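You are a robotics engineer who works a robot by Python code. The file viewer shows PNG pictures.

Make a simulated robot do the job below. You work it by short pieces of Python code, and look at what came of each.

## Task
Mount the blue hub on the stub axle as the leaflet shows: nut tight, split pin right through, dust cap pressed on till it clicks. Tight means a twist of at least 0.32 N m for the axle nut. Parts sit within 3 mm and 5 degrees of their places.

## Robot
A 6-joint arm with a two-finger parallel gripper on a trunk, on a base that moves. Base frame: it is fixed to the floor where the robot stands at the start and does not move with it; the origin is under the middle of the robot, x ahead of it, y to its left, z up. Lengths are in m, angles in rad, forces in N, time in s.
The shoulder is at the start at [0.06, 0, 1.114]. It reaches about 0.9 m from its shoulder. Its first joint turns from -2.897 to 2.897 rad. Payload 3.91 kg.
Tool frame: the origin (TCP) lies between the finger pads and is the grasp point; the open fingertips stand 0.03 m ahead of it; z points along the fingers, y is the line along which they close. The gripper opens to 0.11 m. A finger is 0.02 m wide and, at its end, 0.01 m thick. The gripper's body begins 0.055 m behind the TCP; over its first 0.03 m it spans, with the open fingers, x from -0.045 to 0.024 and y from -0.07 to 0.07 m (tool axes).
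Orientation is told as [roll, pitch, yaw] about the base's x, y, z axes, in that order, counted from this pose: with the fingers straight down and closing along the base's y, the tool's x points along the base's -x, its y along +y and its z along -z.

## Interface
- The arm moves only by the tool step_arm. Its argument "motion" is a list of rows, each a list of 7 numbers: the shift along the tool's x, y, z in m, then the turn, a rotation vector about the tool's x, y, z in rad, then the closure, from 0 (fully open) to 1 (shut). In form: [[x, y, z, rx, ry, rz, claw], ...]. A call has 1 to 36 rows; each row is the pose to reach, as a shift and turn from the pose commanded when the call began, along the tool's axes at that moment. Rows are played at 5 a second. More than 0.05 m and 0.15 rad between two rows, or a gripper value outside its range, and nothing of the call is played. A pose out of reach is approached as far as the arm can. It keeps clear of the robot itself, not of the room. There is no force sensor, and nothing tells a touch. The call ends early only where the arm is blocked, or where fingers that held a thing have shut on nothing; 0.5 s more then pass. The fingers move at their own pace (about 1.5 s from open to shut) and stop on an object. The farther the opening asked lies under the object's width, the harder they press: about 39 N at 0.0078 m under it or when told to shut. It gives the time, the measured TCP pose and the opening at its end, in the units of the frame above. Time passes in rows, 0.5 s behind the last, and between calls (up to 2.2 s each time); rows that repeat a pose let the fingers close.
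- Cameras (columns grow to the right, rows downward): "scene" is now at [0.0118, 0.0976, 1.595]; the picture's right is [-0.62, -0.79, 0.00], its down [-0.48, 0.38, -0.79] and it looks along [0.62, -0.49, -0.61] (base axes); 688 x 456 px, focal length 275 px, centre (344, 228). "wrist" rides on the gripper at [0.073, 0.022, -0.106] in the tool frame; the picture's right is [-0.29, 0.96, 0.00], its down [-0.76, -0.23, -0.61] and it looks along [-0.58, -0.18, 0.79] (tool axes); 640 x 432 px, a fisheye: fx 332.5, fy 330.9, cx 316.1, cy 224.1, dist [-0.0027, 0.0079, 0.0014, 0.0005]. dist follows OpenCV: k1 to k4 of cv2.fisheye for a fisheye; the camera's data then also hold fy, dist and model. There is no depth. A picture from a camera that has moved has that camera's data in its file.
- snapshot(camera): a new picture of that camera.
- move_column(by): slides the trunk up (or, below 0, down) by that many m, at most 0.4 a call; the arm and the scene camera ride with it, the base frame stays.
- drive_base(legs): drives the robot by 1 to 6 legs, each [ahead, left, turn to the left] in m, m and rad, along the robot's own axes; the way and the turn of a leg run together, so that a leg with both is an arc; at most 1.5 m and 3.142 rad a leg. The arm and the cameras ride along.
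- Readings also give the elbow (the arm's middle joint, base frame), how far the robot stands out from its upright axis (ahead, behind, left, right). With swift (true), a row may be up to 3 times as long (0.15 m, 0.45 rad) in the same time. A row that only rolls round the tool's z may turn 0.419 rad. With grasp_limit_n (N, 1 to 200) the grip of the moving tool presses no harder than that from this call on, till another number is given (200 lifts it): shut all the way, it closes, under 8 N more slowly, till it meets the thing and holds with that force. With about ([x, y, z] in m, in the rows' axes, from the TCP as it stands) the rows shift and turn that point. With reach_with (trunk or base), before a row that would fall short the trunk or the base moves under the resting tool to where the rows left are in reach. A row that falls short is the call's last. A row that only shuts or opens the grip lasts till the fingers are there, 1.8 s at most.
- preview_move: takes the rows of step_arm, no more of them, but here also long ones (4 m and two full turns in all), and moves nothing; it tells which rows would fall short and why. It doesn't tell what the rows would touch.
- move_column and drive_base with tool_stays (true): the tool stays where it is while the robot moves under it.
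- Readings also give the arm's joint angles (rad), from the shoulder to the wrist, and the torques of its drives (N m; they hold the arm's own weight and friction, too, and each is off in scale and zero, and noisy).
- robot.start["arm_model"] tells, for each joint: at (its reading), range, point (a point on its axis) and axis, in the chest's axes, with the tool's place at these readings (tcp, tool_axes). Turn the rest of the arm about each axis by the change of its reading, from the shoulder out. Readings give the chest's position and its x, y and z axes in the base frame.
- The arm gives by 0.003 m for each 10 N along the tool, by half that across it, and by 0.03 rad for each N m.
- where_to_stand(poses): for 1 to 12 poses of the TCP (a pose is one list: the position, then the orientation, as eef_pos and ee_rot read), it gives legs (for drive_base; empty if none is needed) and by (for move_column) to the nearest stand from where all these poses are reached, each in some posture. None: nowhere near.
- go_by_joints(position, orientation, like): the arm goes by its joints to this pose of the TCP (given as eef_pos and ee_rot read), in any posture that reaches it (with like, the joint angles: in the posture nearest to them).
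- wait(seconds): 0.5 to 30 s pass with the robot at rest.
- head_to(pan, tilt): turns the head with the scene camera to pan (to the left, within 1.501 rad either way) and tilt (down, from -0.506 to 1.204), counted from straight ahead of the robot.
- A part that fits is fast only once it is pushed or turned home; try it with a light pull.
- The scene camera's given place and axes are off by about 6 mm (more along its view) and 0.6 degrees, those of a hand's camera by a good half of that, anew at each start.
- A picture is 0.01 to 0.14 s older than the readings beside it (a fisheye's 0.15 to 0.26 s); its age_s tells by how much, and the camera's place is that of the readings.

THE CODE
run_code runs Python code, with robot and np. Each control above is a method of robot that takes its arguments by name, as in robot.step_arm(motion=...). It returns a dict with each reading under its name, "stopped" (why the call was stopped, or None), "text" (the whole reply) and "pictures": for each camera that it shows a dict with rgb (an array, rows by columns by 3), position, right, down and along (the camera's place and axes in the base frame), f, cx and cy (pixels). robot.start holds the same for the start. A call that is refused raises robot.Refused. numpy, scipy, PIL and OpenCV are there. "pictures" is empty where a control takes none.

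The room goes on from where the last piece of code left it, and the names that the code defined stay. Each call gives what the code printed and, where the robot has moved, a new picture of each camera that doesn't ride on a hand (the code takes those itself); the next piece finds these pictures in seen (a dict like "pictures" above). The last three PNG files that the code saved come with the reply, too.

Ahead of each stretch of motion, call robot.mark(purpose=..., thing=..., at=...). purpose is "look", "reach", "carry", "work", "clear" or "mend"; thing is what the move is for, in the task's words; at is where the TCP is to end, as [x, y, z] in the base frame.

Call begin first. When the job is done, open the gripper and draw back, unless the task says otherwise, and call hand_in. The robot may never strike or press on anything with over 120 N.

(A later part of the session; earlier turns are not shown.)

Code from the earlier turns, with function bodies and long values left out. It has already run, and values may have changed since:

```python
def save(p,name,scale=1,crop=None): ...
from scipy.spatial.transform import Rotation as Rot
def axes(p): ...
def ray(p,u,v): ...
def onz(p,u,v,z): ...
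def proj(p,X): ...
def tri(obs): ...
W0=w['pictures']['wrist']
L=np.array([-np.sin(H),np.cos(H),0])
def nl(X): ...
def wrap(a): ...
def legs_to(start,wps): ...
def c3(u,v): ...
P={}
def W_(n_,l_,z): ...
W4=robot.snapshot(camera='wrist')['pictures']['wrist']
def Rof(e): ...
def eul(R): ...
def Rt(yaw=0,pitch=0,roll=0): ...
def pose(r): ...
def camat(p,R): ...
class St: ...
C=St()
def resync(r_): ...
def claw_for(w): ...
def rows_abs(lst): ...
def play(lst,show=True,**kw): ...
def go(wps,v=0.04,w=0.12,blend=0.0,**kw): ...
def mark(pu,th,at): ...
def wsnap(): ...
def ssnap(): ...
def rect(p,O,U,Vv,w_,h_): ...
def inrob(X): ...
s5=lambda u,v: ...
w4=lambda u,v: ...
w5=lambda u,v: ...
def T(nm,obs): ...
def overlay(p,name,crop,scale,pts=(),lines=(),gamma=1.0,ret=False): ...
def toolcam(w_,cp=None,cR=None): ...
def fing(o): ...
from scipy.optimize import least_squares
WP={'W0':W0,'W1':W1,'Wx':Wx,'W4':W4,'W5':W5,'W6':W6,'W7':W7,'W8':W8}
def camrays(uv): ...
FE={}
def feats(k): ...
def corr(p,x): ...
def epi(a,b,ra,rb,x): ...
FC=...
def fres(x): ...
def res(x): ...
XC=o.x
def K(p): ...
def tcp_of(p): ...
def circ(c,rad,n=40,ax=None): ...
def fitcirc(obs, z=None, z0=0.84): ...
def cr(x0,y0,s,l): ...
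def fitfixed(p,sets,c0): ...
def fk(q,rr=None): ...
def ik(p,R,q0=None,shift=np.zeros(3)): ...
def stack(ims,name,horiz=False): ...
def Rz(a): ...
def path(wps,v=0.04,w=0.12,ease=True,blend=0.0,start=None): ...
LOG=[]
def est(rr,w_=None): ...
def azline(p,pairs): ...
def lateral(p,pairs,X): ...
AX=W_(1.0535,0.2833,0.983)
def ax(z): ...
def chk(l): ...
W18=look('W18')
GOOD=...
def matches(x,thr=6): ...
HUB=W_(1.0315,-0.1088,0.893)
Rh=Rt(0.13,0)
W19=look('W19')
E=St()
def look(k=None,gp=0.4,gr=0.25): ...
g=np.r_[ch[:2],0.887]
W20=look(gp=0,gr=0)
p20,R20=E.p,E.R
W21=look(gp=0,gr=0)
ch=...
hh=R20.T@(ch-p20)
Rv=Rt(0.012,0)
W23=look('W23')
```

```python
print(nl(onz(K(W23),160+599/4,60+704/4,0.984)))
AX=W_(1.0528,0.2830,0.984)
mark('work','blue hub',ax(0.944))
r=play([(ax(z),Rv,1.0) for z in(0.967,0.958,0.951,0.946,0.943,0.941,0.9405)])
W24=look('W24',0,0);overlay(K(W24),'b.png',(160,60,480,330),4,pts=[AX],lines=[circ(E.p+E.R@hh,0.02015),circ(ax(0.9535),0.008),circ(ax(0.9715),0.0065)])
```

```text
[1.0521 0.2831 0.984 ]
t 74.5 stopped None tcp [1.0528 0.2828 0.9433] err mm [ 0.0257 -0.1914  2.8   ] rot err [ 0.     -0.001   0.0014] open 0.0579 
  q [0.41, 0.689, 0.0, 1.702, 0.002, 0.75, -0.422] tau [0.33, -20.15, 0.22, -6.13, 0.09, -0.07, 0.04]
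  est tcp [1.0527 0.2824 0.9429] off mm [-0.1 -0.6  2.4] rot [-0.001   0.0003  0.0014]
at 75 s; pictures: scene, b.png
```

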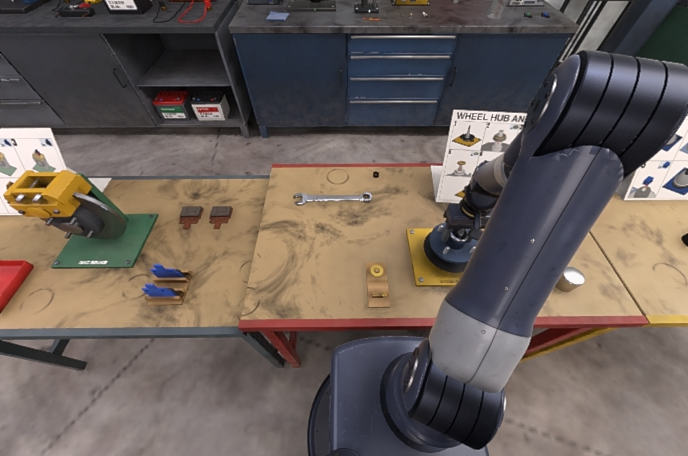

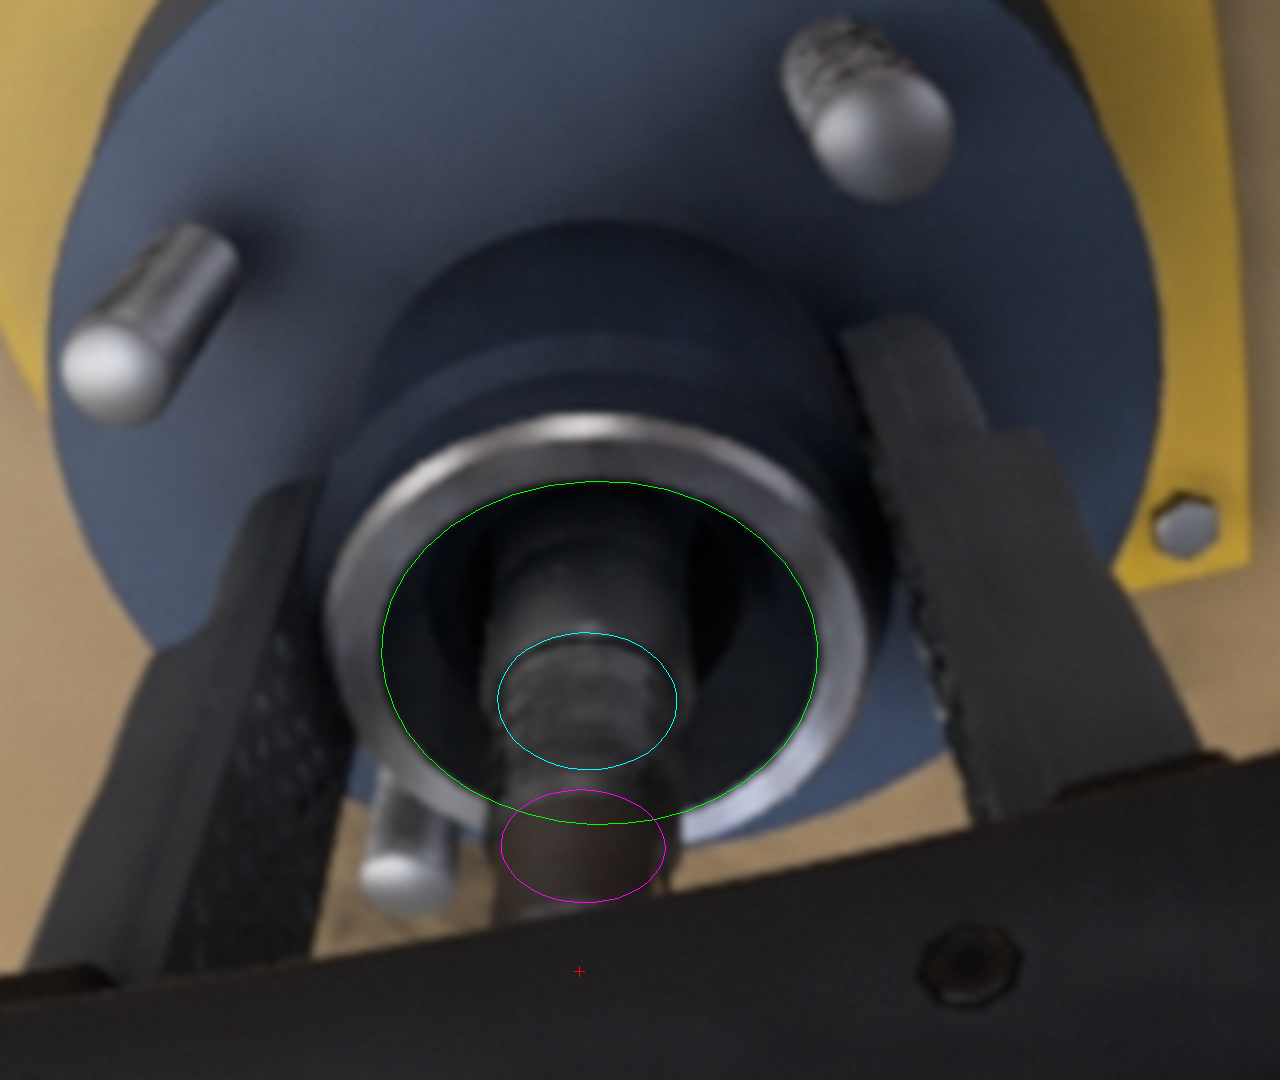

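```python
r=play([(ax(z)+0.0007*L,Rv,1.0) for z in(0.938,0.937)])
W24=look('W24',0,0);overlay(K(W24),'b.png',(220,140,400,300),5,pts=[AX],lines=[circ(E.p+E.R@hh,0.02015),circ(ax(0.9535),0.008),circ(ax(0.9715),0.0065)])
```

```text
t 75.1 stopped None tcp [1.0528 0.2828 0.9433] err mm [ 0.0257 -0.8914  6.3   ] rot err [ 0.     -0.001   0.0004] open 0.0579 
  q [0.41, 0.691, 0.0, 1.7, 0.002, 0.75, -0.424] tau [1.71, -13.35, 0.18, -4.62, -0.24, -0.53, -0.03]
  est tcp [1.0524 0.2825 0.9426] off mm [-0.4 -1.2  5.6] rot [-0.0009  0.0004  0.0016]
at 75 s; pictures: scene, b.png
```

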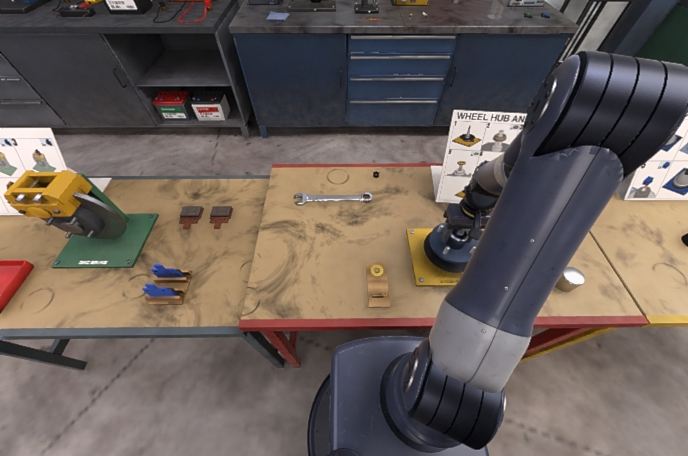

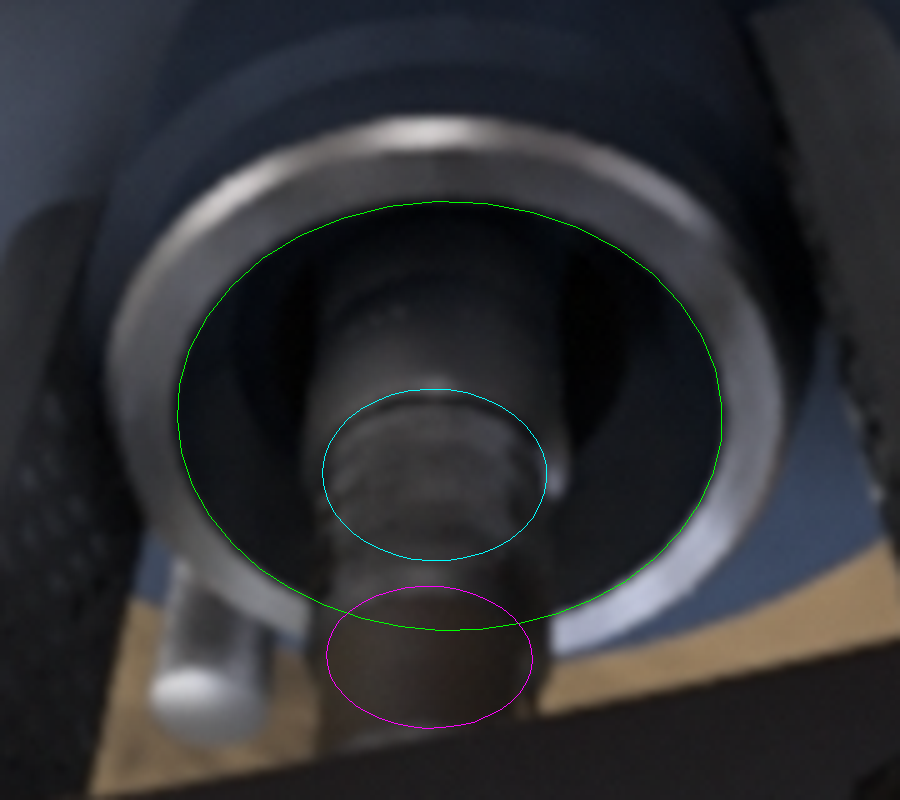

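```python
mark('clear','blue hub',ax(1.03))
r=play([(ax(0.943),Rv,1.0),(ax(0.943),Rv,claw_for(0.068))]+path([(ax(0.97),Rv,claw_for(0.07)),(ax(1.035),Rt(-0.25),claw_for(0.068))],v=0.035,start=(ax(0.943),Rv,claw_for(0.068))))
W25=look('W25')
OUT=W_(1.198,0.481,0.84);Ro=Rt(-0.9)
mark('reach','outer bearing',OUT+[0,0,0.02])
r=go([(W_(1.15,0.42,1.02),Rt(-0.75),claw_for(0.062)),(np.r_[OUT[:2],0.93],Ro,claw_for(0.06))],v=0.04,w=0.14,blend=1.0)
W26=look('W26')
overlay(K(W25),'a.png',(200,20,440,230),5,pts=[AX],lines=[circ(ax(0.949),0.02015)],gamma=0.8)
overlay(K(W26),'b.png',(0,0,640,300),2.4,pts=[OUT])
```

```text
t 77.8 stopped None tcp [1.0523 0.2838 1.0342] err mm [-0.4741  0.8334 -0.8   ] rot err [ 0.0002 -0.0032 -0.0006] open 0.0677 
  q [0.412, 0.511, 0.0, 1.634, -0.002, 0.998, -0.159] tau [0.42, -14.23, 0.18, -5.22, 0.01, -0.03, -0.01]
  est tcp [1.0519 0.2841 1.0337] off mm [-0.9  1.1 -1.3] rot [ 0.     -0.0027 -0.0003]
t 80.8 stopped None tcp [1.1963 0.4832 0.9293] err mm [-1.7324  2.2372 -0.7   ] rot err [-0.0031 -0.0025  0.0044] open 0.0617 
  q [0.993, 0.756, 0.0, 1.63, 0.0, 0.759, -0.094] tau [0.01, -17.3, 0.22, -4.07, 0.01, 0.09, 0.05]
  est tcp [1.1961 0.4825 0.929 ] off mm [-1.9  1.5 -1. ] rot [-0.0045 -0.0022  0.0029]
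at 81 s; pictures: scene, a.png, b.png
```

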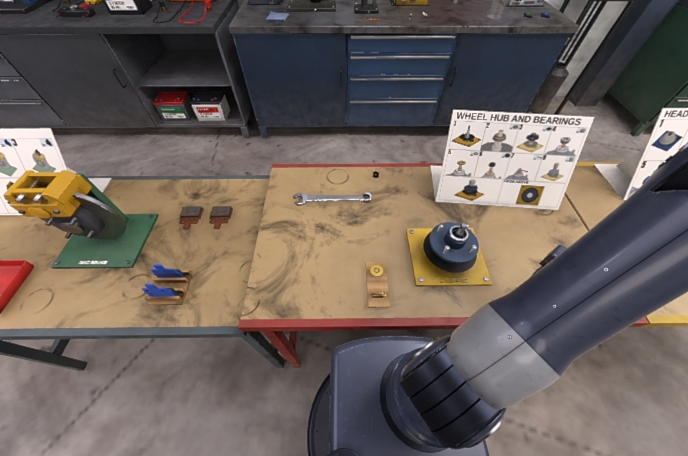

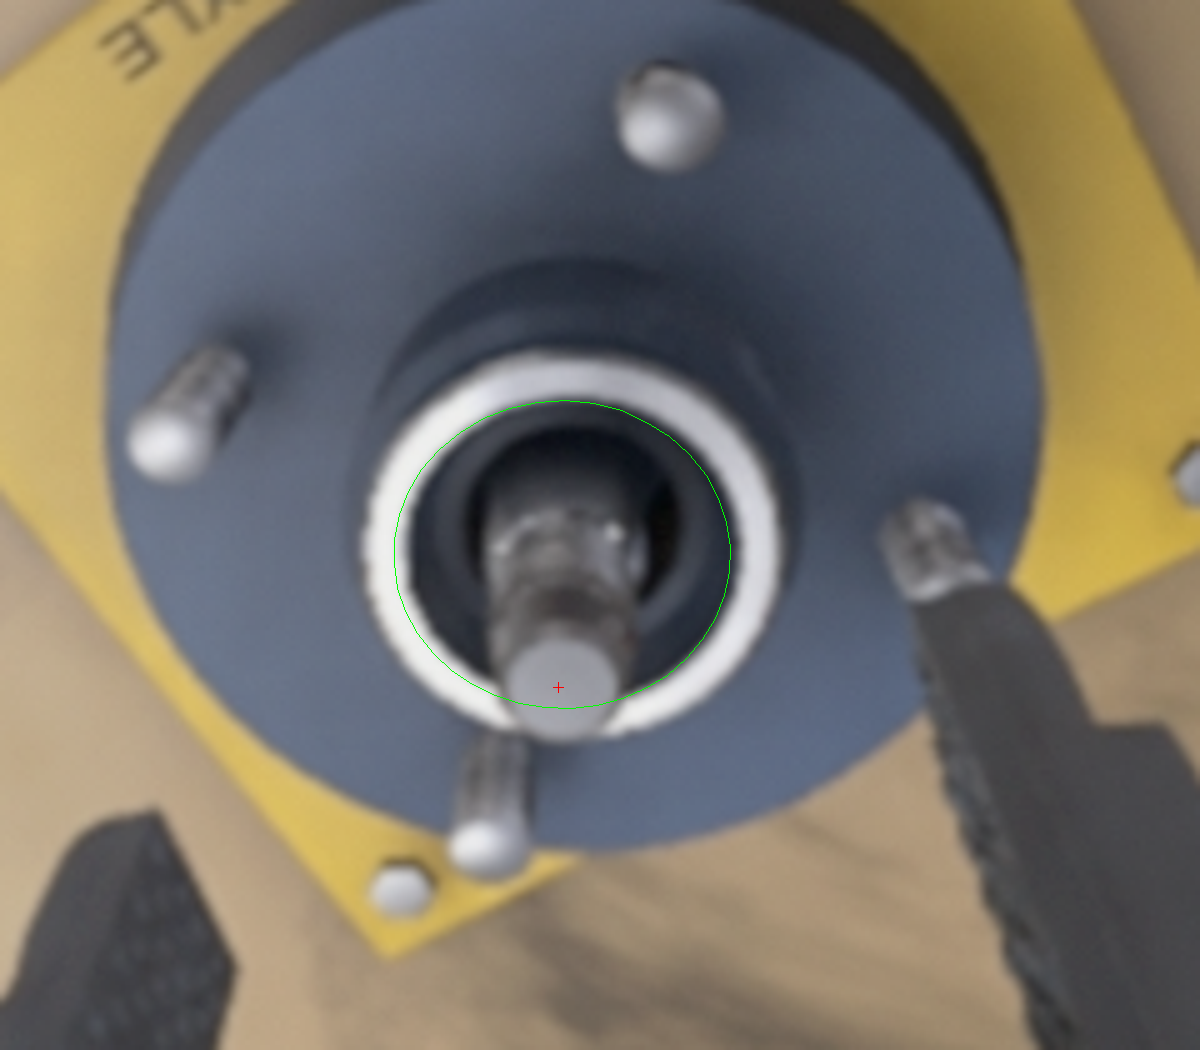

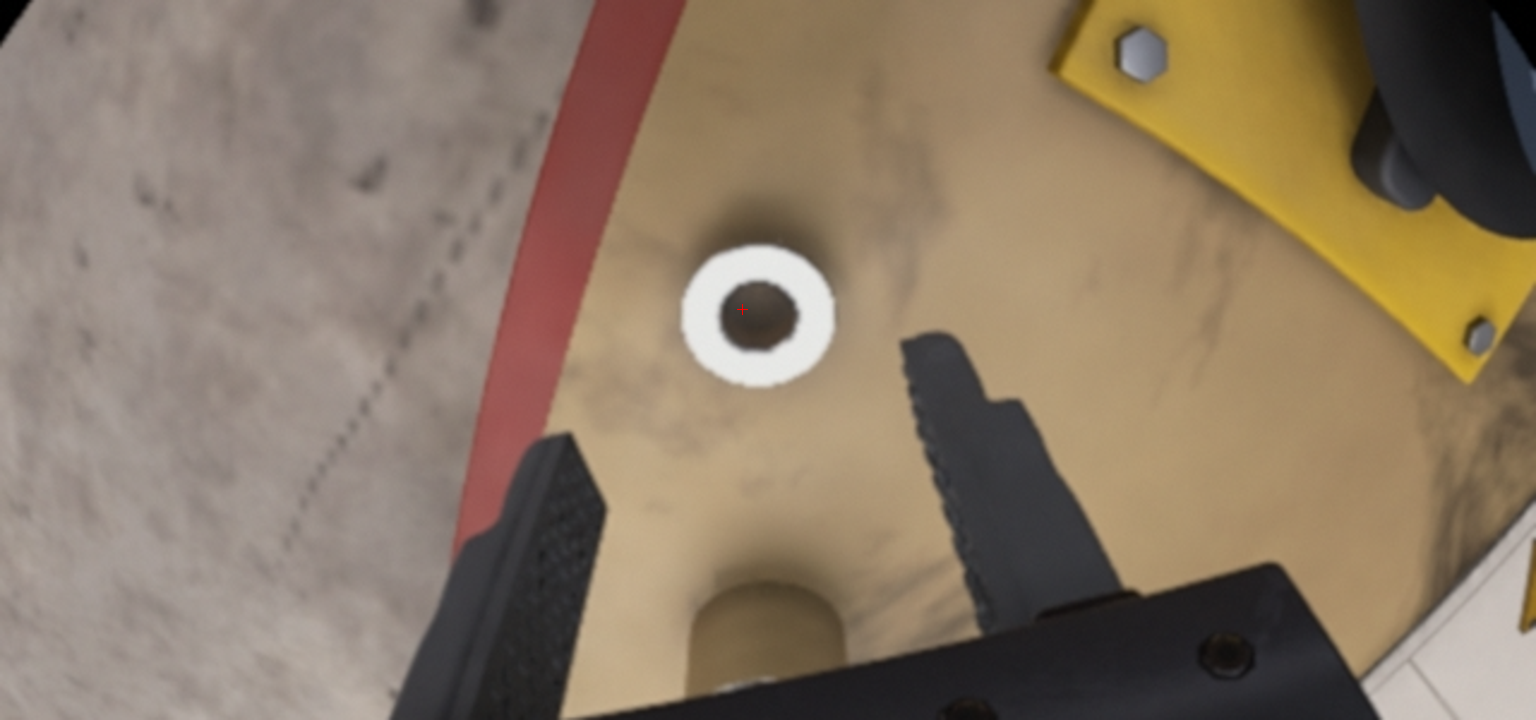

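```python
from scipy.ndimage import map_coordinates,gaussian_filter
def edgepts(p,c,rad,search=4,n=36,sign=0,keep=None,chan=None,thr=4):
    img=p['rgb'].astype(float);g_=img.mean(2) if chan is None else img@np.array(chan,float)
    a=np.linspace(0,2*np.pi,n,endpoint=False);D=np.c_[np.cos(a),np.sin(a),0*a];q=proj(p,c+rad*D);q2=proj(p,c+rad*(D+0.01*np.c_[-np.sin(a),np.cos(a),0*a]));q0=proj(p,c)
    out=[]
    for u,u2 in zip(q,q2):
        if keep and not keep(u): continue
        t=(u2-u)/np.linalg.norm(u2-u);d=np.array([t[1],-t[0]]);d*=np.sign(d@(u-q0))
        s_=np.arange(-search,search+.01,0.1);v=map_coordinates(g_,[u[1]-.5+s_*d[1],u[0]-.5+s_*d[0]],order=1);gr=np.gradient(gaussian_filter(v,7,mode='nearest'))*10
        gr=abs(gr) if sign==0 else gr*sign;i=np.argmax(gr)
        if 2<i<len(s_)-3 and gr[i]>thr: out.append(tuple(u+s_[i]*d))
    return out
def fitcirc(obs,z=None,z0=0.84,quiet=False):
    RS=[(np.array(p['position']),camrays(np.array(l))@axes(p).T) for p,l in obs]
    def pts(zz): return np.concatenate([o+d*((zz-o[2])/d[:,2])[:,None] for o,d in RS])
    def f(x): return (np.linalg.norm(pts(x[3] if z is None else z)[:,:2]-x[:2],axis=1)-x[2])*1000
    Q=pts(z0 if z is None else z);c=Q.mean(0)
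    o=least_squares(f,[c[0],c[1],np.linalg.norm(Q-c,axis=1).mean(),z0],x_scale=0.001,loss='soft_l1',f_scale=0.2)
    c=np.array([o.x[0],o.x[1],o.x[3] if z is None else z])
    if not quiet: print('circle',nl(c),'dia',round(o.x[2]*2,4),'n',len(Q),'med res',np.round(np.median(abs(o.fun)),2))
    return c,o.x[2]
c0=onz(K(W26),759/2.4,315/2.4,0.837);e26=edgepts(K(W26),c0,0.02,sign=-1)
c0,ro=fitcirc([(K(W26),e26)],z=0.837)
T('outer',[(K(W26),*proj(K(W26),c0)),(K(W4),100+249/4,110+374/4)])
r=go([(np.r_[c0[:2],0.877],Ro,claw_for(0.052))],v=0.025)
W27=look('W27');e27=edgepts(K(W27),c0,ro,search=7,sign=-1)
c1,ro=fitcirc([(K(W26),e26),(K(W27),e27)]);fitcirc([(K(W26),e26)],z=c1[2]);fitcirc([(K(W27),e27)],z=c1[2])
overlay(K(W27),'b.png',(200,80,420,250),5,lines=[circ(c1,ro)])
```

```text
circle [1.193  0.4831 0.837 ] dia 0.0399 n 36 med res 0.09
outer [1.1943 0.4841 0.8377] [[-2.6, 1.1], [0.8, 0.3]]
t 82.0 stopped None tcp [1.1917 0.4833 0.8762] err mm [-1.3309  0.2727 -0.8   ] rot err [-0.0055 -0.0044  0.0034] open 0.0537 
  q [0.986, 0.881, 0.0, 1.62, 0.0, 0.644, -0.087] tau [0.55, -18.48, 0.17, -3.33, 0.07, 0.02, -0.04]
  est tcp [1.1923 0.4826 0.8764] off mm [-0.7 -0.5 -0.6] rot [-0.0047 -0.0033  0.0028]
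circle [1.1938 0.4816 0.8409] dia 0.039 n 72 med res 0.17
circle [1.1936 0.4816 0.8409] dia 0.0391 n 36 med res 0.09
circle [1.194  0.4817 0.8409] dia 0.0388 n 36 med res 0.08
at 82 s; pictures: scene, b.png
```

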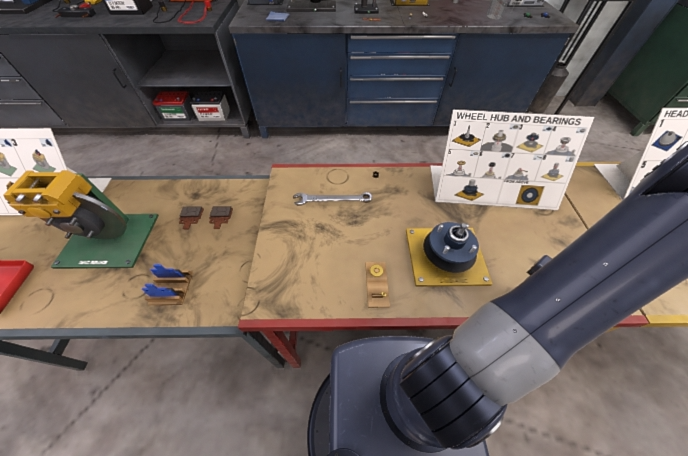

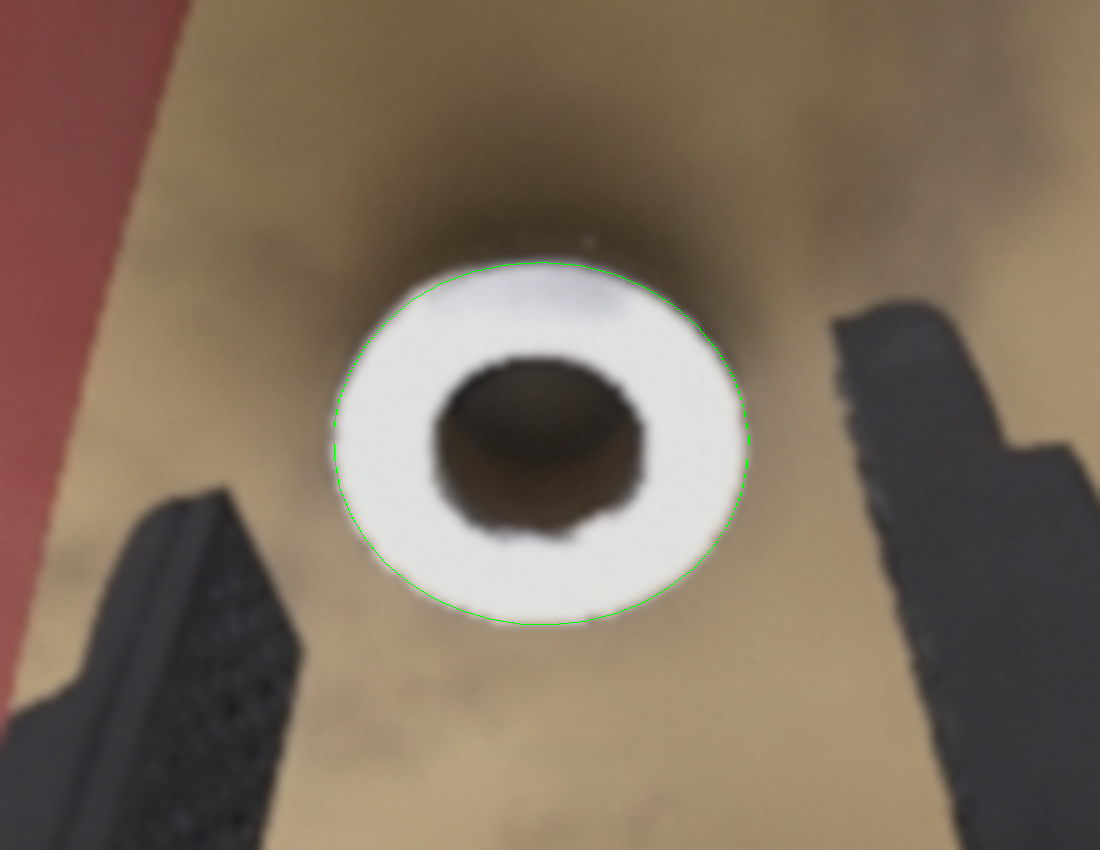

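```python
M=matches(XC)
print([(a,b,len(ra)) for a,b,ra,rb in M])
FC2=[(o_,sy,sx,170+u/5,110+v/5) for o_,sy,sx,u,v in FC]+[(0.0537,-1,1,200+226/5,80+486/5),(0.0537,-1,-1,200+306/5,80+650/5),(0.0537,1,1,200+831/5,80+320/5)]
def calib(M,LM={},circs=[],free_f=False):
    ks=list(WP);ix={k:i for i,k in enumerate(ks)};nk=len(ks)
    sp=np.array([GOOD.get(k,0.0006) for k in ks]);sr=np.where(sp>0.0015,0.003,0.0013)
    A0=np.array([axes(WP[k]) for k in ks]);O0=np.array([WP[k]['position'] for k in ks])
    ia=np.concatenate([[ix[a]]*len(ra) for a,b,ra,rb in M]);ib=np.concatenate([[ix[b]]*len(ra) for a,b,ra,rb in M]);RA=np.concatenate([m[2] for m in M]);RB=np.concatenate([m[3] for m in M]);wt=np.concatenate([[min(1,np.sqrt(25/len(m[2])))]*len(m[2]) for m in M])
    LR={n:(np.array([ix[k] for k,u,v in l]),camrays(np.array([(u,v) for k,u,v in l]))) for n,l in LM.items()}
    def cams(x):
        d=x[8:].reshape(nk,6);A=Rot.from_rotvec(d[:,3:]).as_matrix()@A0
        return O0+d[:,:3]+A@x[:3],A@Rot.from_rotvec(x[3:6]).as_matrix(),d
    def lm(O,A):
        out={}
        for n,(ii,rr) in LR.items():
            D=np.einsum('nij,nj->ni',A[ii],rr);Pm=np.eye(3)-D[:,:,None]*D[:,None,:];X=np.linalg.solve(Pm.sum(0),np.einsum('nij,nj->i',Pm,O[ii]))
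            w_=1/np.linalg.norm(X-O[ii],axis=1);Pw=Pm*w_[:,None,None]**2;X=np.linalg.solve(Pw.sum(0),np.einsum('nij,nj->i',Pw,O[ii]))
            out[n]=(X,np.einsum('nij,nj->ni',Pm,X-O[ii])*w_[:,None]*332)
        return out
    def fr(x):
        c=corr(toolcam(W0),x);F=np.array(FC2)
        return (proj(c,np.c_[F[:,2]*0.0098,F[:,1]*(F[:,0]+x[6])/2,0*F[:,0]+0.03+x[7]])-F[:,3:]).ravel()
    def f(x):
        O,A,d=cams(x);da=np.einsum('nij,nj->ni',A[ia],RA);db=np.einsum('nij,nj->ni',A[ib],RB);t=O[ib]-O[ia];t/=np.linalg.norm(t,axis=1)[:,None]
        e=(np.cross(da,db)*t).sum(1)/np.sqrt((np.cross(da,t)**2).sum(1)+(np.cross(db,t)**2).sum(1))*332/0.35
        e=np.sign(e)*np.sqrt(2*np.log1p(e*e/2))*wt
        return np.r_[e,np.concatenate([[0]]+[v[1].ravel()/0.4 for v in lm(O,A).values()]),x[:3]/0.004,x[3:6]/0.007,fr(x)/0.7,x[6]/0.004,x[7]/0.0005,(d[:,:3]/sp[:,None]).ravel(),(d[:,3:]/sr[:,None]).ravel()]
    o=least_squares(f,np.r_[XC,np.zeros(6*nk)],x_scale=0.002,max_nfev=40)
    print(o.x[:8],np.sqrt(np.diag(np.linalg.inv(o.jac.T@o.jac)))[:8],fr(o.x).round(1))
    O,A,d=cams(o.x);BA={}
    for i,k in enumerate(ks):
        c=dict(WP[k]);c.update(position=O[i],right=A[i][:,0],down=A[i][:,1],along=A[i][:,2]);BA[k]=c
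        print(k,(nl(d[i,:3])*1000).round(1),(nl(d[i,3:])*1000).round(1),end=' | ')
    print()
    for n,(X,e) in lm(O,A).items(): P[n]=X;print(n,nl(X),np.linalg.norm(e,axis=1).round(1))
    return o.x[:8],BA
LM={'tip':[('W4',100+658/4,110+714/4),('W14',90+389/9,30+868/9),('W23',160+599/4,60+704/4),('W25',200+562/5,20+689/5)],
'bBL':[('W4',100+902/4,110+580/4),('W14',691/2.4,29/2.4),('W16',200+897/5,414/5),('W24',160+1186/4,60+531/4),('W18',216/2.4,591/2.4)],
'bBR':[('W4',100+589/4,110+639/4),('W14',178/2.4,120/2.4),('W25',200+401/5,20+891/5),('W26',1482/2.4,337/2.4)],
'bFR':[('W4',100+465/4,110+417/4),('W26',1144/2.4,55/2.4)],
'bFL':[('W4',100+816/4,110+333/4),('W18',20/2.4,299/2.4)],
'outer':[('W26',*proj(K(W26),c0)),('W4',100+249/4,110+374/4),('W27',*proj(K(W27),fitcirc([(K(W27),e27)],z=0.838)[0]))],
'hub0':[('W18',*proj(K(W18),W_(1.0317,-0.1089,0.893))),('W19',*proj(K(W19),W_(1.0292,-0.1087,0.893))),('W14',1410/2.4,109/2.4)],
'stud1':[('W18',220+172/6,10+537/6),('W16',530+698/7,20+482/7),('W19',160+90/4,60+384/4)],
'washer':[('W18',230/2.4,227/2.4),('W4',100+1086/4,110+326/4)]}
import time;t0=time.time()
XN,BA=calib(M,LM);print(XC,time.time()-t0)
```

```text
[('W0', 'W8', 6), ('W1', 'Wx', 6), ('W1', 'W6', 9), ('W1', 'W7', 11), ('W1', 'W8', 10), ('W1', 'W18', 10), ('Wx', 'W4', 11), ('W4', 'W6', 7), ('W4', 'W14', 10), ('W4', 'W18', 10), ('W4', 'W25', 18), ('W4', 'W26', 33), ('W4', 'W27', 29), ('W5', 'W6', 242), ('W5', 'W7', 114), ('W5', 'W8', 20), ('W5', 'W9', 13), ('W5', 'W10', 22), ('W5', 'W11', 9), ('W5', 'W13', 19), ('W5', 'W14', 116), ('W5', 'W15', 125), ('W5', 'W16', 73), ('W5', 'W17', 48), ('W5', 'W18', 19), ('W5', 'W19', 11), ('W5', 'W22', 31), ('W5', 'W23', 11), ('W5', 'W26', 9), ('W6', 'W7', 134), ('W6', 'W8', 24), ('W6', 'W9', 21), ('W6', 'W10', 26), ('W6',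 'W13', 16), ('W6', 'W14', 175), ('W6', 'W15', 226), ('W6', 'W16', 137), ('W6', 'W17', 78), ('W6', 'W18', 12), ('W6', 'W22', 109), ('W6', 'W23', 59), ('W6', 'W24', 25), ('W6', 'W25', 108), ('W6', 'W26', 18), ('W7', 'W8', 58), ('W7', 'W9', 21), ('W7', 'W10', 40), ('W7', 'W11', 8), ('W7', 'W13', 21), ('W7', 'W14', 43), ('W7', 'W15', 16), ('W7', 'W16', 12), ('W7', 'W18', 10), ('W7', 'W22', 12), ('W7', 'W23', 12), ('W8', 'W9', 85), ('W8', 'W10', 58), ('W8', 'W11', 21), ('W8', 'W13', 27), ('W9', 'W10', 57), ('W9', 'W11', 26), ('W9', 'W13', 27), ('W9', 'W18', 7), ('W10', 'W11', 120), ('W10', 'W13', 123), ('W10', 'W14', 16), ('W10', 'W15', 15), ('W10', 'W16', 16), ('W10', 'W17', 12), ('W10', 'W18', 9), ('W10', 'W22', 8), ('W10', 'W23', 8), ('W11', 'W13', 108), ('W11', 'W14', 16), ('W11', 'W15', 15), ('W11', 'W16', 13), ('W11', 'W17', 13), ('W13', 'W14', 27), ('W13', 'W15', 27), ('W13', 'W16', 19), ('W13', 'W17', 20), ('W13', 'W22', 6), ('W13', 'W23', 11), ('W13', 'W24', 7), ('W14', 'W15', 421), ('W14', 'W16', 216), ('W14', 'W17', 107), ('W14', 'W18', 19), ('W14', 'W19', 7), ('W14', 'W22', 65), ('W14', 'W23', 52), ('W14', 'W24', 44), ('W14', 'W25', 90), ('W14', 'W26', 17), ('W14', 'W27', 6), ('W15', 'W16', 355), ('W15', 'W17', 149), ('W15', 'W18', 14), ('W15', 'W19', 6), ('W15', 'W22', 58), ('W15', 'W23', 62), ('W15', 'W24', 48), ('W15', 'W25', 84), ('W15', 'W26', 27), ('W16', 'W17', 177), ('W16', 'W18', 15), ('W16', 'W22', 11), ('W16', 'W23', 21), ('W16', 'W24', 15), ('W16', 'W25', 25), ('W16', 'W26', 16), ('W17', 'W18', 9), ('W17', 'W26', 14), ('W17', 'W27', 9), ('W18', 'W19', 52), ('W22', 'W23', 221), ('W22', 'W24', 140), ('W23', 'W24', 184), ('W23', 'W25', 154), ('W24', 'W25', 122), ('W25', 'W26', 12), ('W26', 'W27', 258)]
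circle [1.1935 0.4832 0.838 ] dia 0.0396 n 36 med res 0.08
[ 0.0023 -0.0021  0.0057 -0.0036  0.0045  0.0004  0.0022 -0.0003] [0.0002 0.0003 0.0004 0.001  0.0008 0.0007 0.0004 0.0004] [-0.1 -0.9  0.4  1.   0.2 -0.7 -0.2 -0.8  0.2  0.1 -0.1 -0.3 -0.1  0.9 -0.3 -0.4 -0.3  0.2 -0.2 -0.2]
W0 [0.1 0.1 0.2] [ 0.5 -0.2 -0.6] | W1 [ 0.6 -0.2 -0.9] [-2.3  0.1  1.3] | Wx [-0.1  1.3  1. ] [1.2 1.  0.8] | W4 [-2.1 -1.8  0.2] [0.9 0.8 0.6] | W5 [-0.2 -1.3 -1.1] [-0.8  0.8  0.8] | W6 [ 0.9 -0.7 -1.1] [1.3 1.3 1.2] | W7 [-1.2 -1.9 -1.1] [ 2.2 -2.8 -0. ] | W8 [ 1.4 -0.4  1.5] [1.7 0.6 0.4] | W9 [1.7 0.7 2.4] [ 0.1 -2.   0.6] | W10 [0.3 0.7 2.3] [-0.3 -2.   1.7] | W11 [-0.4  0.1  0.4] [-2.2 -0.8  1.3] | W13 [0.6 1.  0.9] [-1.5  2.7 -1.4] | W14 [0.2 0.6 0.8] [-0.7  0.  -0. ] | W15 [ 0.7 -0.2  0.5] [-0.9  1.   0.7] | W16 [0.5 0.1 0.6] [-0.1  1.   0.7] | W17 [ 0.1 -0.1  0.3] [0.1 0.2 0.2] | W18 [-1.5  0.   0.4] [-0.2 -1.2 -0.2] | W19 [ 1.1 -0.  -0.8] [1.2 0.  0.2] | W22 [-1.4  0.5 -0.6] [ 0.4  0.9 -0.7] | W23 [ 0.3 -0.1  0.1] [ 0.5 -0.  -0.2] | W24 [ 0.2 -0.2  0.1] [-0.9  0.  -0.3] | W25 [-0.1  0.   0. ] [ 0.6 -0.7  0.2] | W26 [ 0.3  0.3 -0.7] [-0.2  0.1  0. ] | W27 [-0.  -0.3 -0.4] [-1.   0.2  0.1] | 
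tip [1.0519 0.2833 0.9835] [0.2 0.2 0.2 0. ]
bBL [0.97   0.1891 0.8366] [0.4 0.1 0.  0.4 0.3]
bBR [0.9681 0.3762 0.8365] [0.4 0.1 0.2 0.1]
bFR [1.1353 0.378  0.8367] [0.2 0. ]
bFL [1.1375 0.1905 0.8364] [0.2 0.1]
outer [1.1931 0.4836 0.8367] [0.1 0.3 0. ]
hub0 [ 1.0283 -0.1082  0.8895] [0.4 0.5 1.1]
stud1 [ 1.0615 -0.0672  0.8777] [0.2 0.3 0.2]
washer [1.1094 0.0653 0.8371] [0.1 0.2]
[ 0.0025 -0.0025  0.0036 -0.0062  0.0037  0.0003  0.0038  0.    ] 5.9899890422821045
at 82 s; pictures: none, as the robot has not moved
```

```python
XC=XN;AX=P['tip'].copy();OUT=P['outer'].copy()
print('hub top in hand',[ (z,R20.T@(fitcirc([(K(W20),cr(160,60,3,[(450,360),(614,490),(450,617),(284,490),(335,402),(567,402),(567,580),(335,580)]))],z=z)[0]-p20)) for z in(0.8895,0.891)])
g=np.r_[OUT[:2],0.8612]
mark('reach','outer bearing',g)
r=play([(g+[0,0,0.006],Ro,claw_for(0.05)),(g,Ro,claw_for(0.047)),(g,Ro,1.0)])
W28=look(None,0,0);p28,R28=E.p,E.R
c1,ro=fitcirc([(K(W28),edgepts(K(W28),OUT,0.0197,search=6,sign=-1))],z=OUT[2]);ho=R28.T@(c1-p28);print(ho)
mark('carry','outer bearing',ax(0.978))
r=go([(g+W_(-0.003,-0.005,0.04),None,None)],v=0.03)
W29=look(None)
stack([overlay(K(p),'',(220,110,400,250),5,ret=True,lines=[circ(c,ro)]) for p,c in((W28,c1),(W29,E.p+E.R@ho))],'w.png',True)
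```

```text
circle [ 1.0272 -0.1089  0.8895] dia 0.041 n 8 med res 0.12
circle [ 1.0284 -0.1091  0.891 ] dia 0.0404 n 8 med res 0.12
hub top in hand [(0.8895, array([-0.0028, -0.0005, -0.0024])), (0.891, array([-0.0016, -0.0002, -0.0039]))]
t 83.8 stopped None tcp [1.1956 0.4844 0.8595] err mm [ 2.5076  0.8462 -1.7   ] rot err [0.0017 0.0027 0.0034] open 0.0383 
  q [0.991, 0.918, 0.0, 1.621, 0.003, 0.599, -0.096] tau [0.39, -17.91, 0.26, -3.24, 0.02, 0.19, 0.02]
  est tcp [1.1944 0.4838 0.8601] off mm [ 1.3  0.2 -1.1] rot [0.0009 0.004  0.0035]
circle [1.1941 0.4837 0.8367] dia 0.0393 n 36 med res 0.13
[-0.0001  0.0002  0.0234]
t 84.6 stopped None tcp [1.1899 0.4783 0.9014] err mm [-0.2049 -0.2282  0.2   ] rot err [0.0017 0.0027 0.0034] open 0.0383 
  q [0.976, 0.817, 0.0, 1.639, 0.003, 0.681, -0.08] tau [0.52, -17.08, 0.2, -4.13, 0.12, 0.12, -0.03]
  est tcp [1.1901 0.4781 0.9012] off mm [ 0.  -0.4 -0. ] rot [0.001  0.0035 0.0027]
at 85 s; pictures: scene, w.png
```

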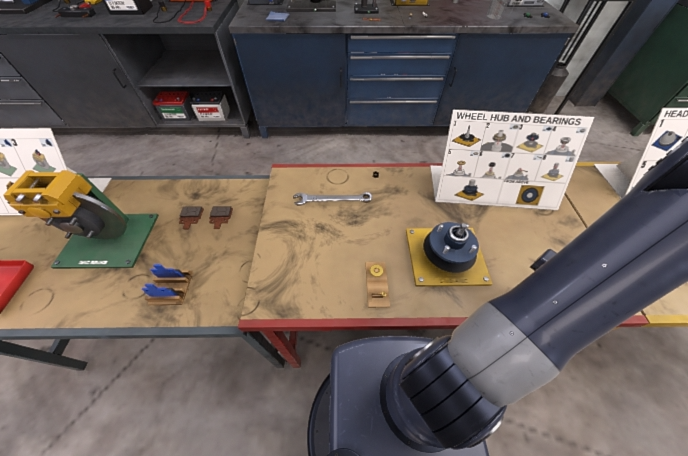

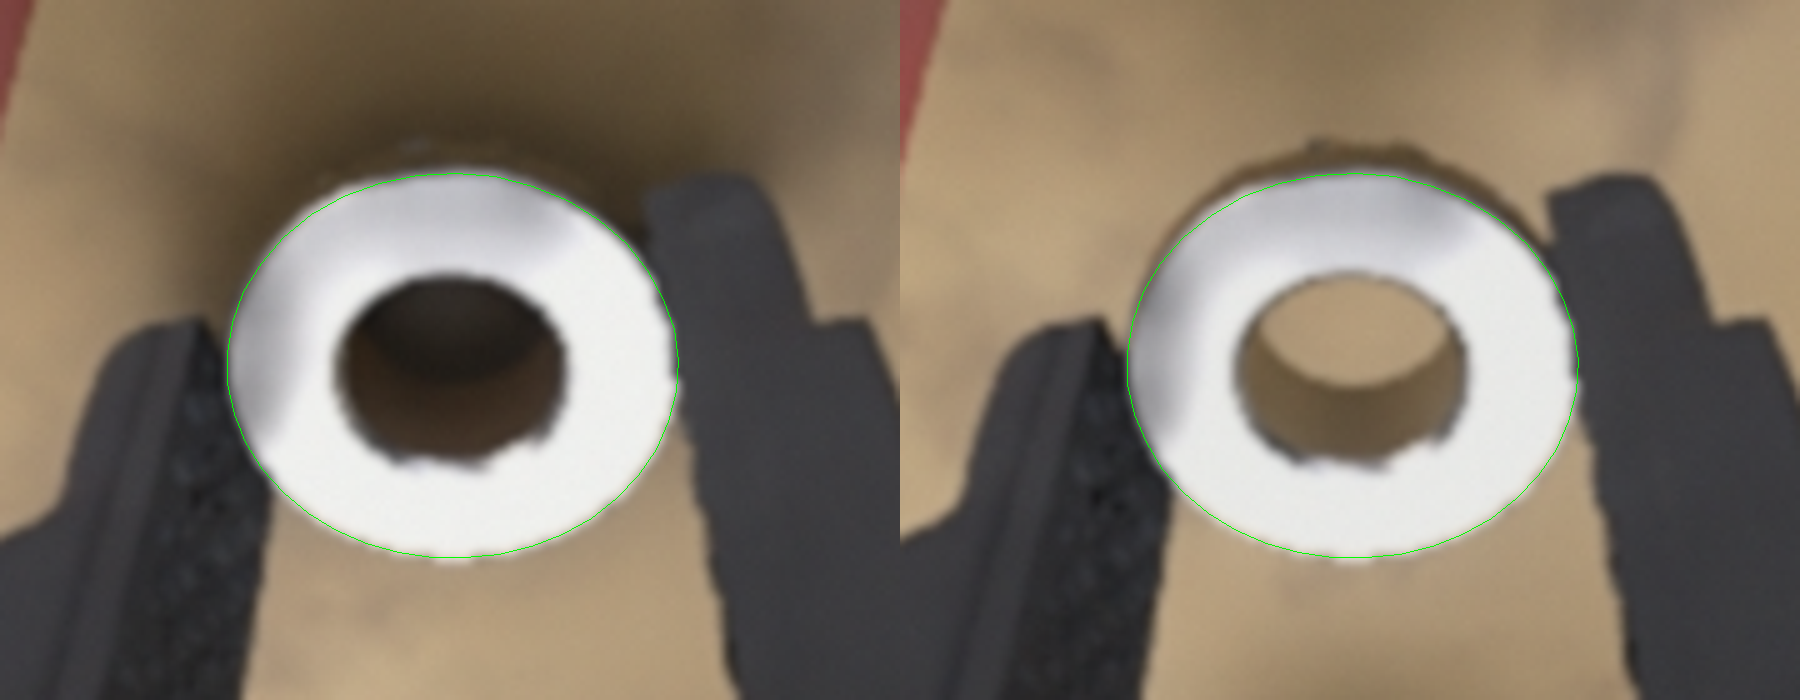

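```python
Rp=Rt(-np.pi/2+0.011)
r=go([(W_(1.165,0.44,0.99),Rt(-1.05),None),(W_(1.085,0.325,1.042),Rt(-1.45),None),(ax(1.038),Rp,None),(ax(1.026),Rp,None)],v=0.035,w=0.14,blend=0.4)
W30=look('W30');overlay(K(W30),'a.png',(220,90,400,250),5,pts=[AX],lines=[circ(E.p+E.R@ho,0.01),circ(AX,0.005)])
```

```text
t 87.8 stopped None tcp [1.0515 0.2807 1.026 ] err mm [-0.4291 -2.6064  0.    ] rot err [0.003  0.002  0.0022] open 0.0383 
  q [0.405, 0.52, 0.0, 1.648, -0.003, 0.97, 1.157] tau [0.5, -15.03, 0.27, -5.89, 0.1, 0.09, 0.0]
  est tcp [1.052  0.2816 1.026 ] off mm [ 0.1 -1.7 -0. ] rot [0.0029 0.0023 0.0015]
at 88 s; pictures: scene, a.png
```

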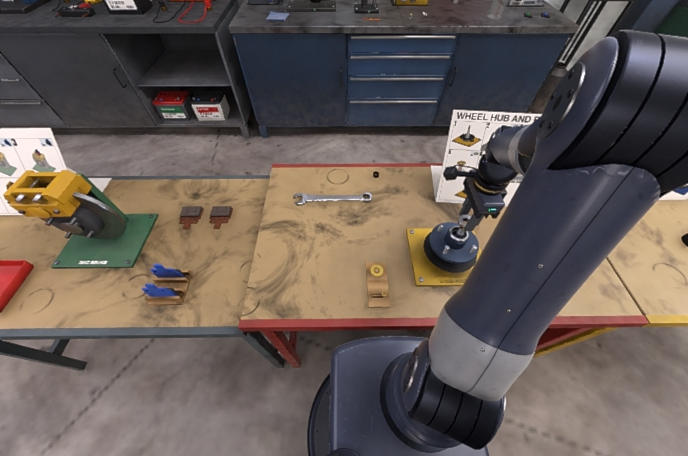

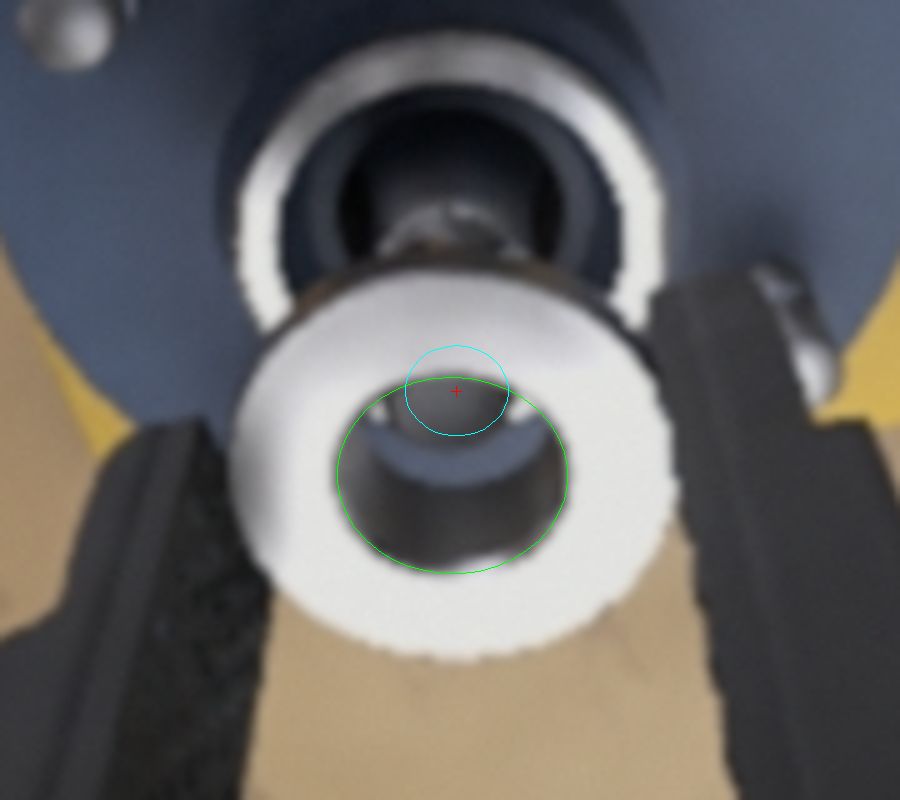

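```python
AX=W_(1.0525,0.2836,0.9835)
mark('work','outer bearing',ax(0.977))
r=play([(ax(z)+0.0005*L,Rp,1.0) for z in(1.022,1.012,1.002,0.9945,0.994)])
W31=look('W31');overlay(K(W31),'a.png',(260,135,360,235),10,pts=[AX],lines=[circ(E.p+E.R@ho,0.01),circ(AX,0.0052)],gamma=0.7)
```

```text
t 89.1 stopped None tcp [1.0531 0.2851 0.994 ] err mm [0.6147 0.9572 0.    ] rot err [0.005  0.0021 0.0022] open 0.0383 
  q [0.412, 0.581, 0.0, 1.674, -0.003, 0.881, 1.15] tau [0.56, -15.58, 0.17, -5.03, 0.06, -0.01, -0.02]
  est tcp [1.0527 0.2849 0.994 ] off mm [ 0.2  0.8 -0. ] rot [0.0044 0.0036 0.0019]
at 89 s; pictures: scene, a.png
```

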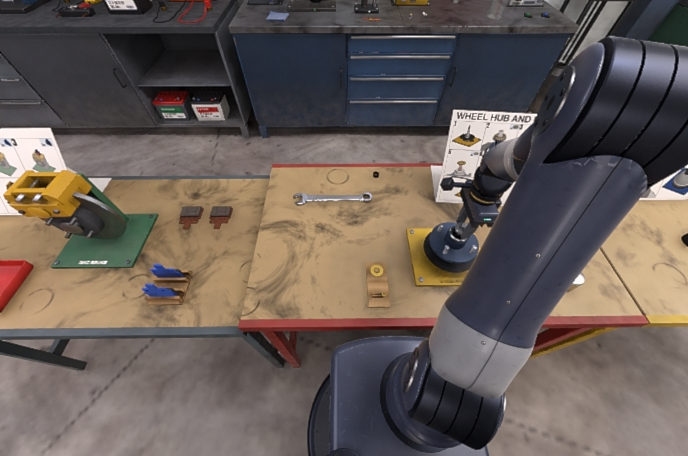

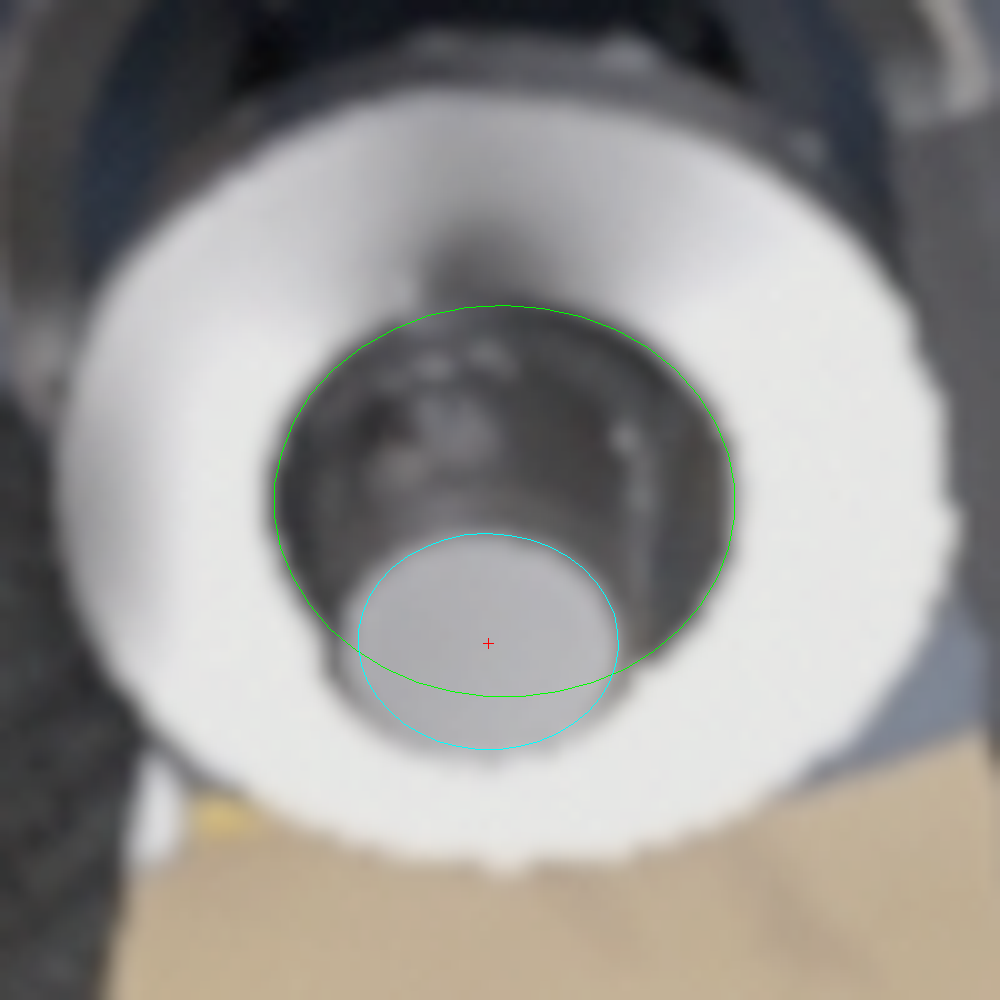

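```python
r=play([(ax(z),Rp,1.0) for z in(0.991,0.986,0.981,0.977,0.974,0.973)])
W32=look('W32',0,0);overlay(K(W32),'a.png',(230,110,390,260),7,pts=[AX],lines=[circ(E.p+E.R@ho,0.01965),circ(AX,0.0052),circ(ax(0.9535),0.008)],gamma=0.7)
```

```text
t 90.6 stopped None tcp [1.0516 0.2824 0.9785] err mm [-0.9062 -1.2068  5.5   ] rot err [-0.0029 -0.004   0.0032] open 0.0383 
  q [0.412, 0.618, 0.0, 1.679, 0.003, 0.848, 1.147] tau [2.71, -10.57, 0.2, -3.18, -1.1, -0.38, 0.05]
  est tcp [1.0522 0.2831 0.9775] off mm [-0.3 -0.5  4.5] rot [-0.0033 -0.002   0.0013]
at 91 s; pictures: scene, a.png
```

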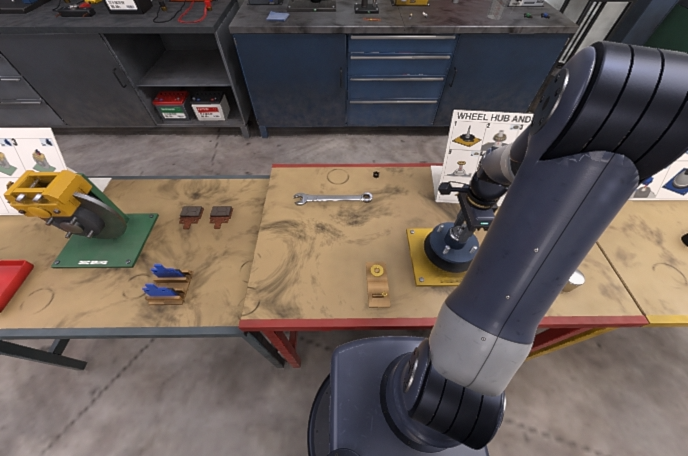

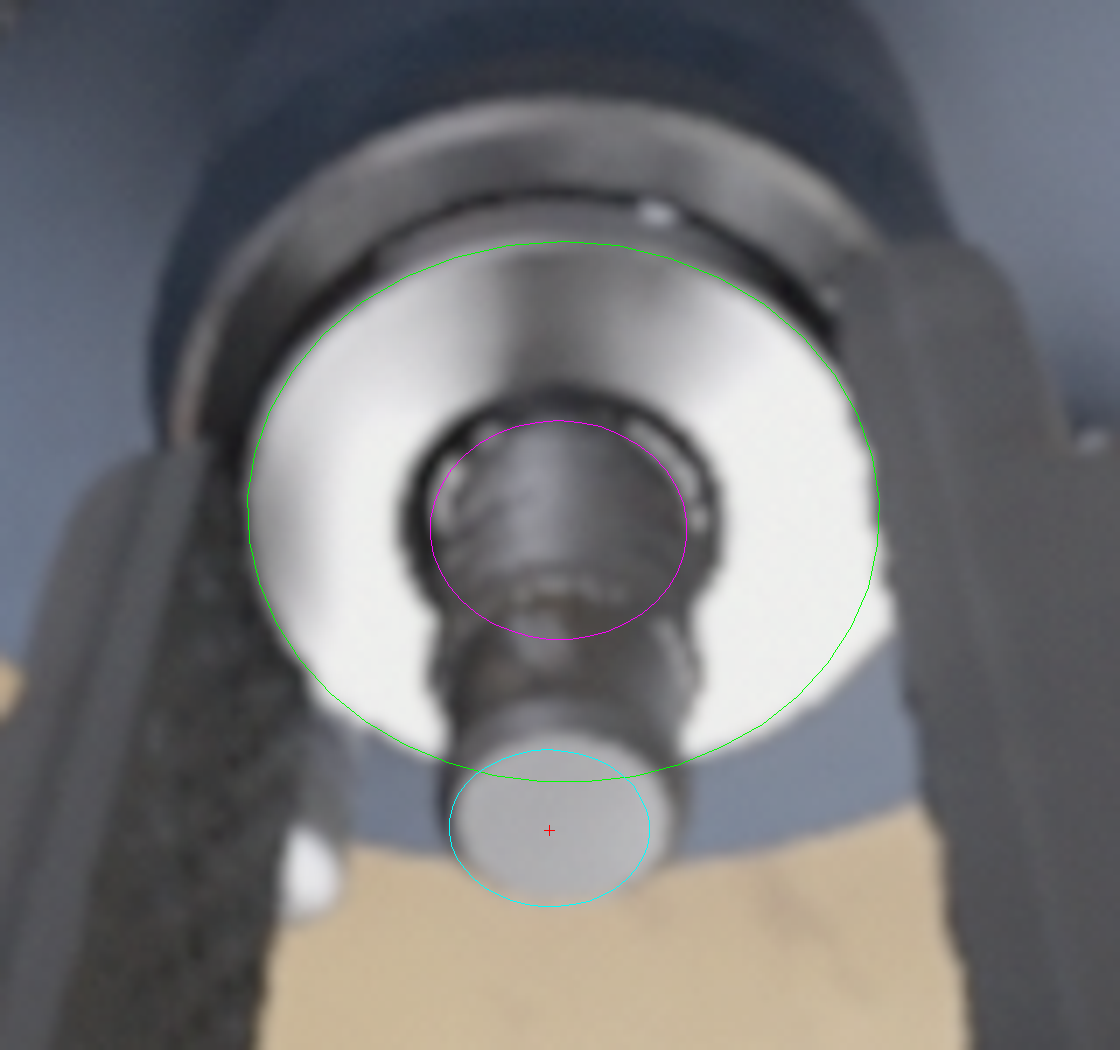

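```python
mark('clear','outer bearing',ax(1.03))
r=play([(ax(0.978),Rp,1.0),(ax(0.979),Rp,claw_for(0.05))]+path([(ax(1.028),Rp,claw_for(0.052))],v=0.03,start=(ax(0.979),Rp,claw_for(0.05))))
W33=look('W33')
WA=P['washer'].copy();Rw=Rt(-1.1)
mark('reach','washer',WA+[0,0,0.025])
r=go([(W_(1.08,0.17,1.02),Rt(-1.3),None),(np.r_[WA[:2],0.94],Rw,None),(np.r_[WA[:2],0.892],Rw,None)],v=0.04,blend=0.9)
W34=look('W34')
overlay(K(W33),'a.png',(240,80,380,200),7,pts=[AX],lines=[circ(ax(0.9535),0.01965),circ(AX,0.0052)],gamma=0.8)
overlay(K(W34),'b.png',(60,70,420,280),4,pts=[WA])
```

```text
t 92.3 stopped None tcp [1.0516 0.2833 1.0274] err mm [-0.9167 -0.2849 -0.6   ] rot err [-0.0039 -0.0041  0.0032] open 0.0499 
  q [0.412, 0.52, 0.0, 1.641, 0.003, 0.983, 1.145] tau [0.38, -13.95, 0.25, -5.6, 0.06, -0.03, 0.01]
  est tcp [1.0523 0.2836 1.0275] off mm [-0.2  0.  -0.5] rot [-0.0042 -0.0019  0.0023]
t 94.4 stopped None tcp [1.1094 0.0655 0.8899] err mm [-0.009   0.1653 -2.1   ] rot err [-0.0018 -0.0054 -0.0066] open 0.0499 
  q [-0.157, 0.703, 0.0, 1.995, 0.005, 0.45, 1.26] tau [0.69, -14.56, 0.28, -2.31, 0.12, -0.01, -0.03]
  est tcp [1.1105 0.0652 0.8899] off mm [ 1.1 -0.1 -2.1] rot [-0.002  -0.0057 -0.0069]
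at 94 s; pictures: scene, a.png, b.png
```

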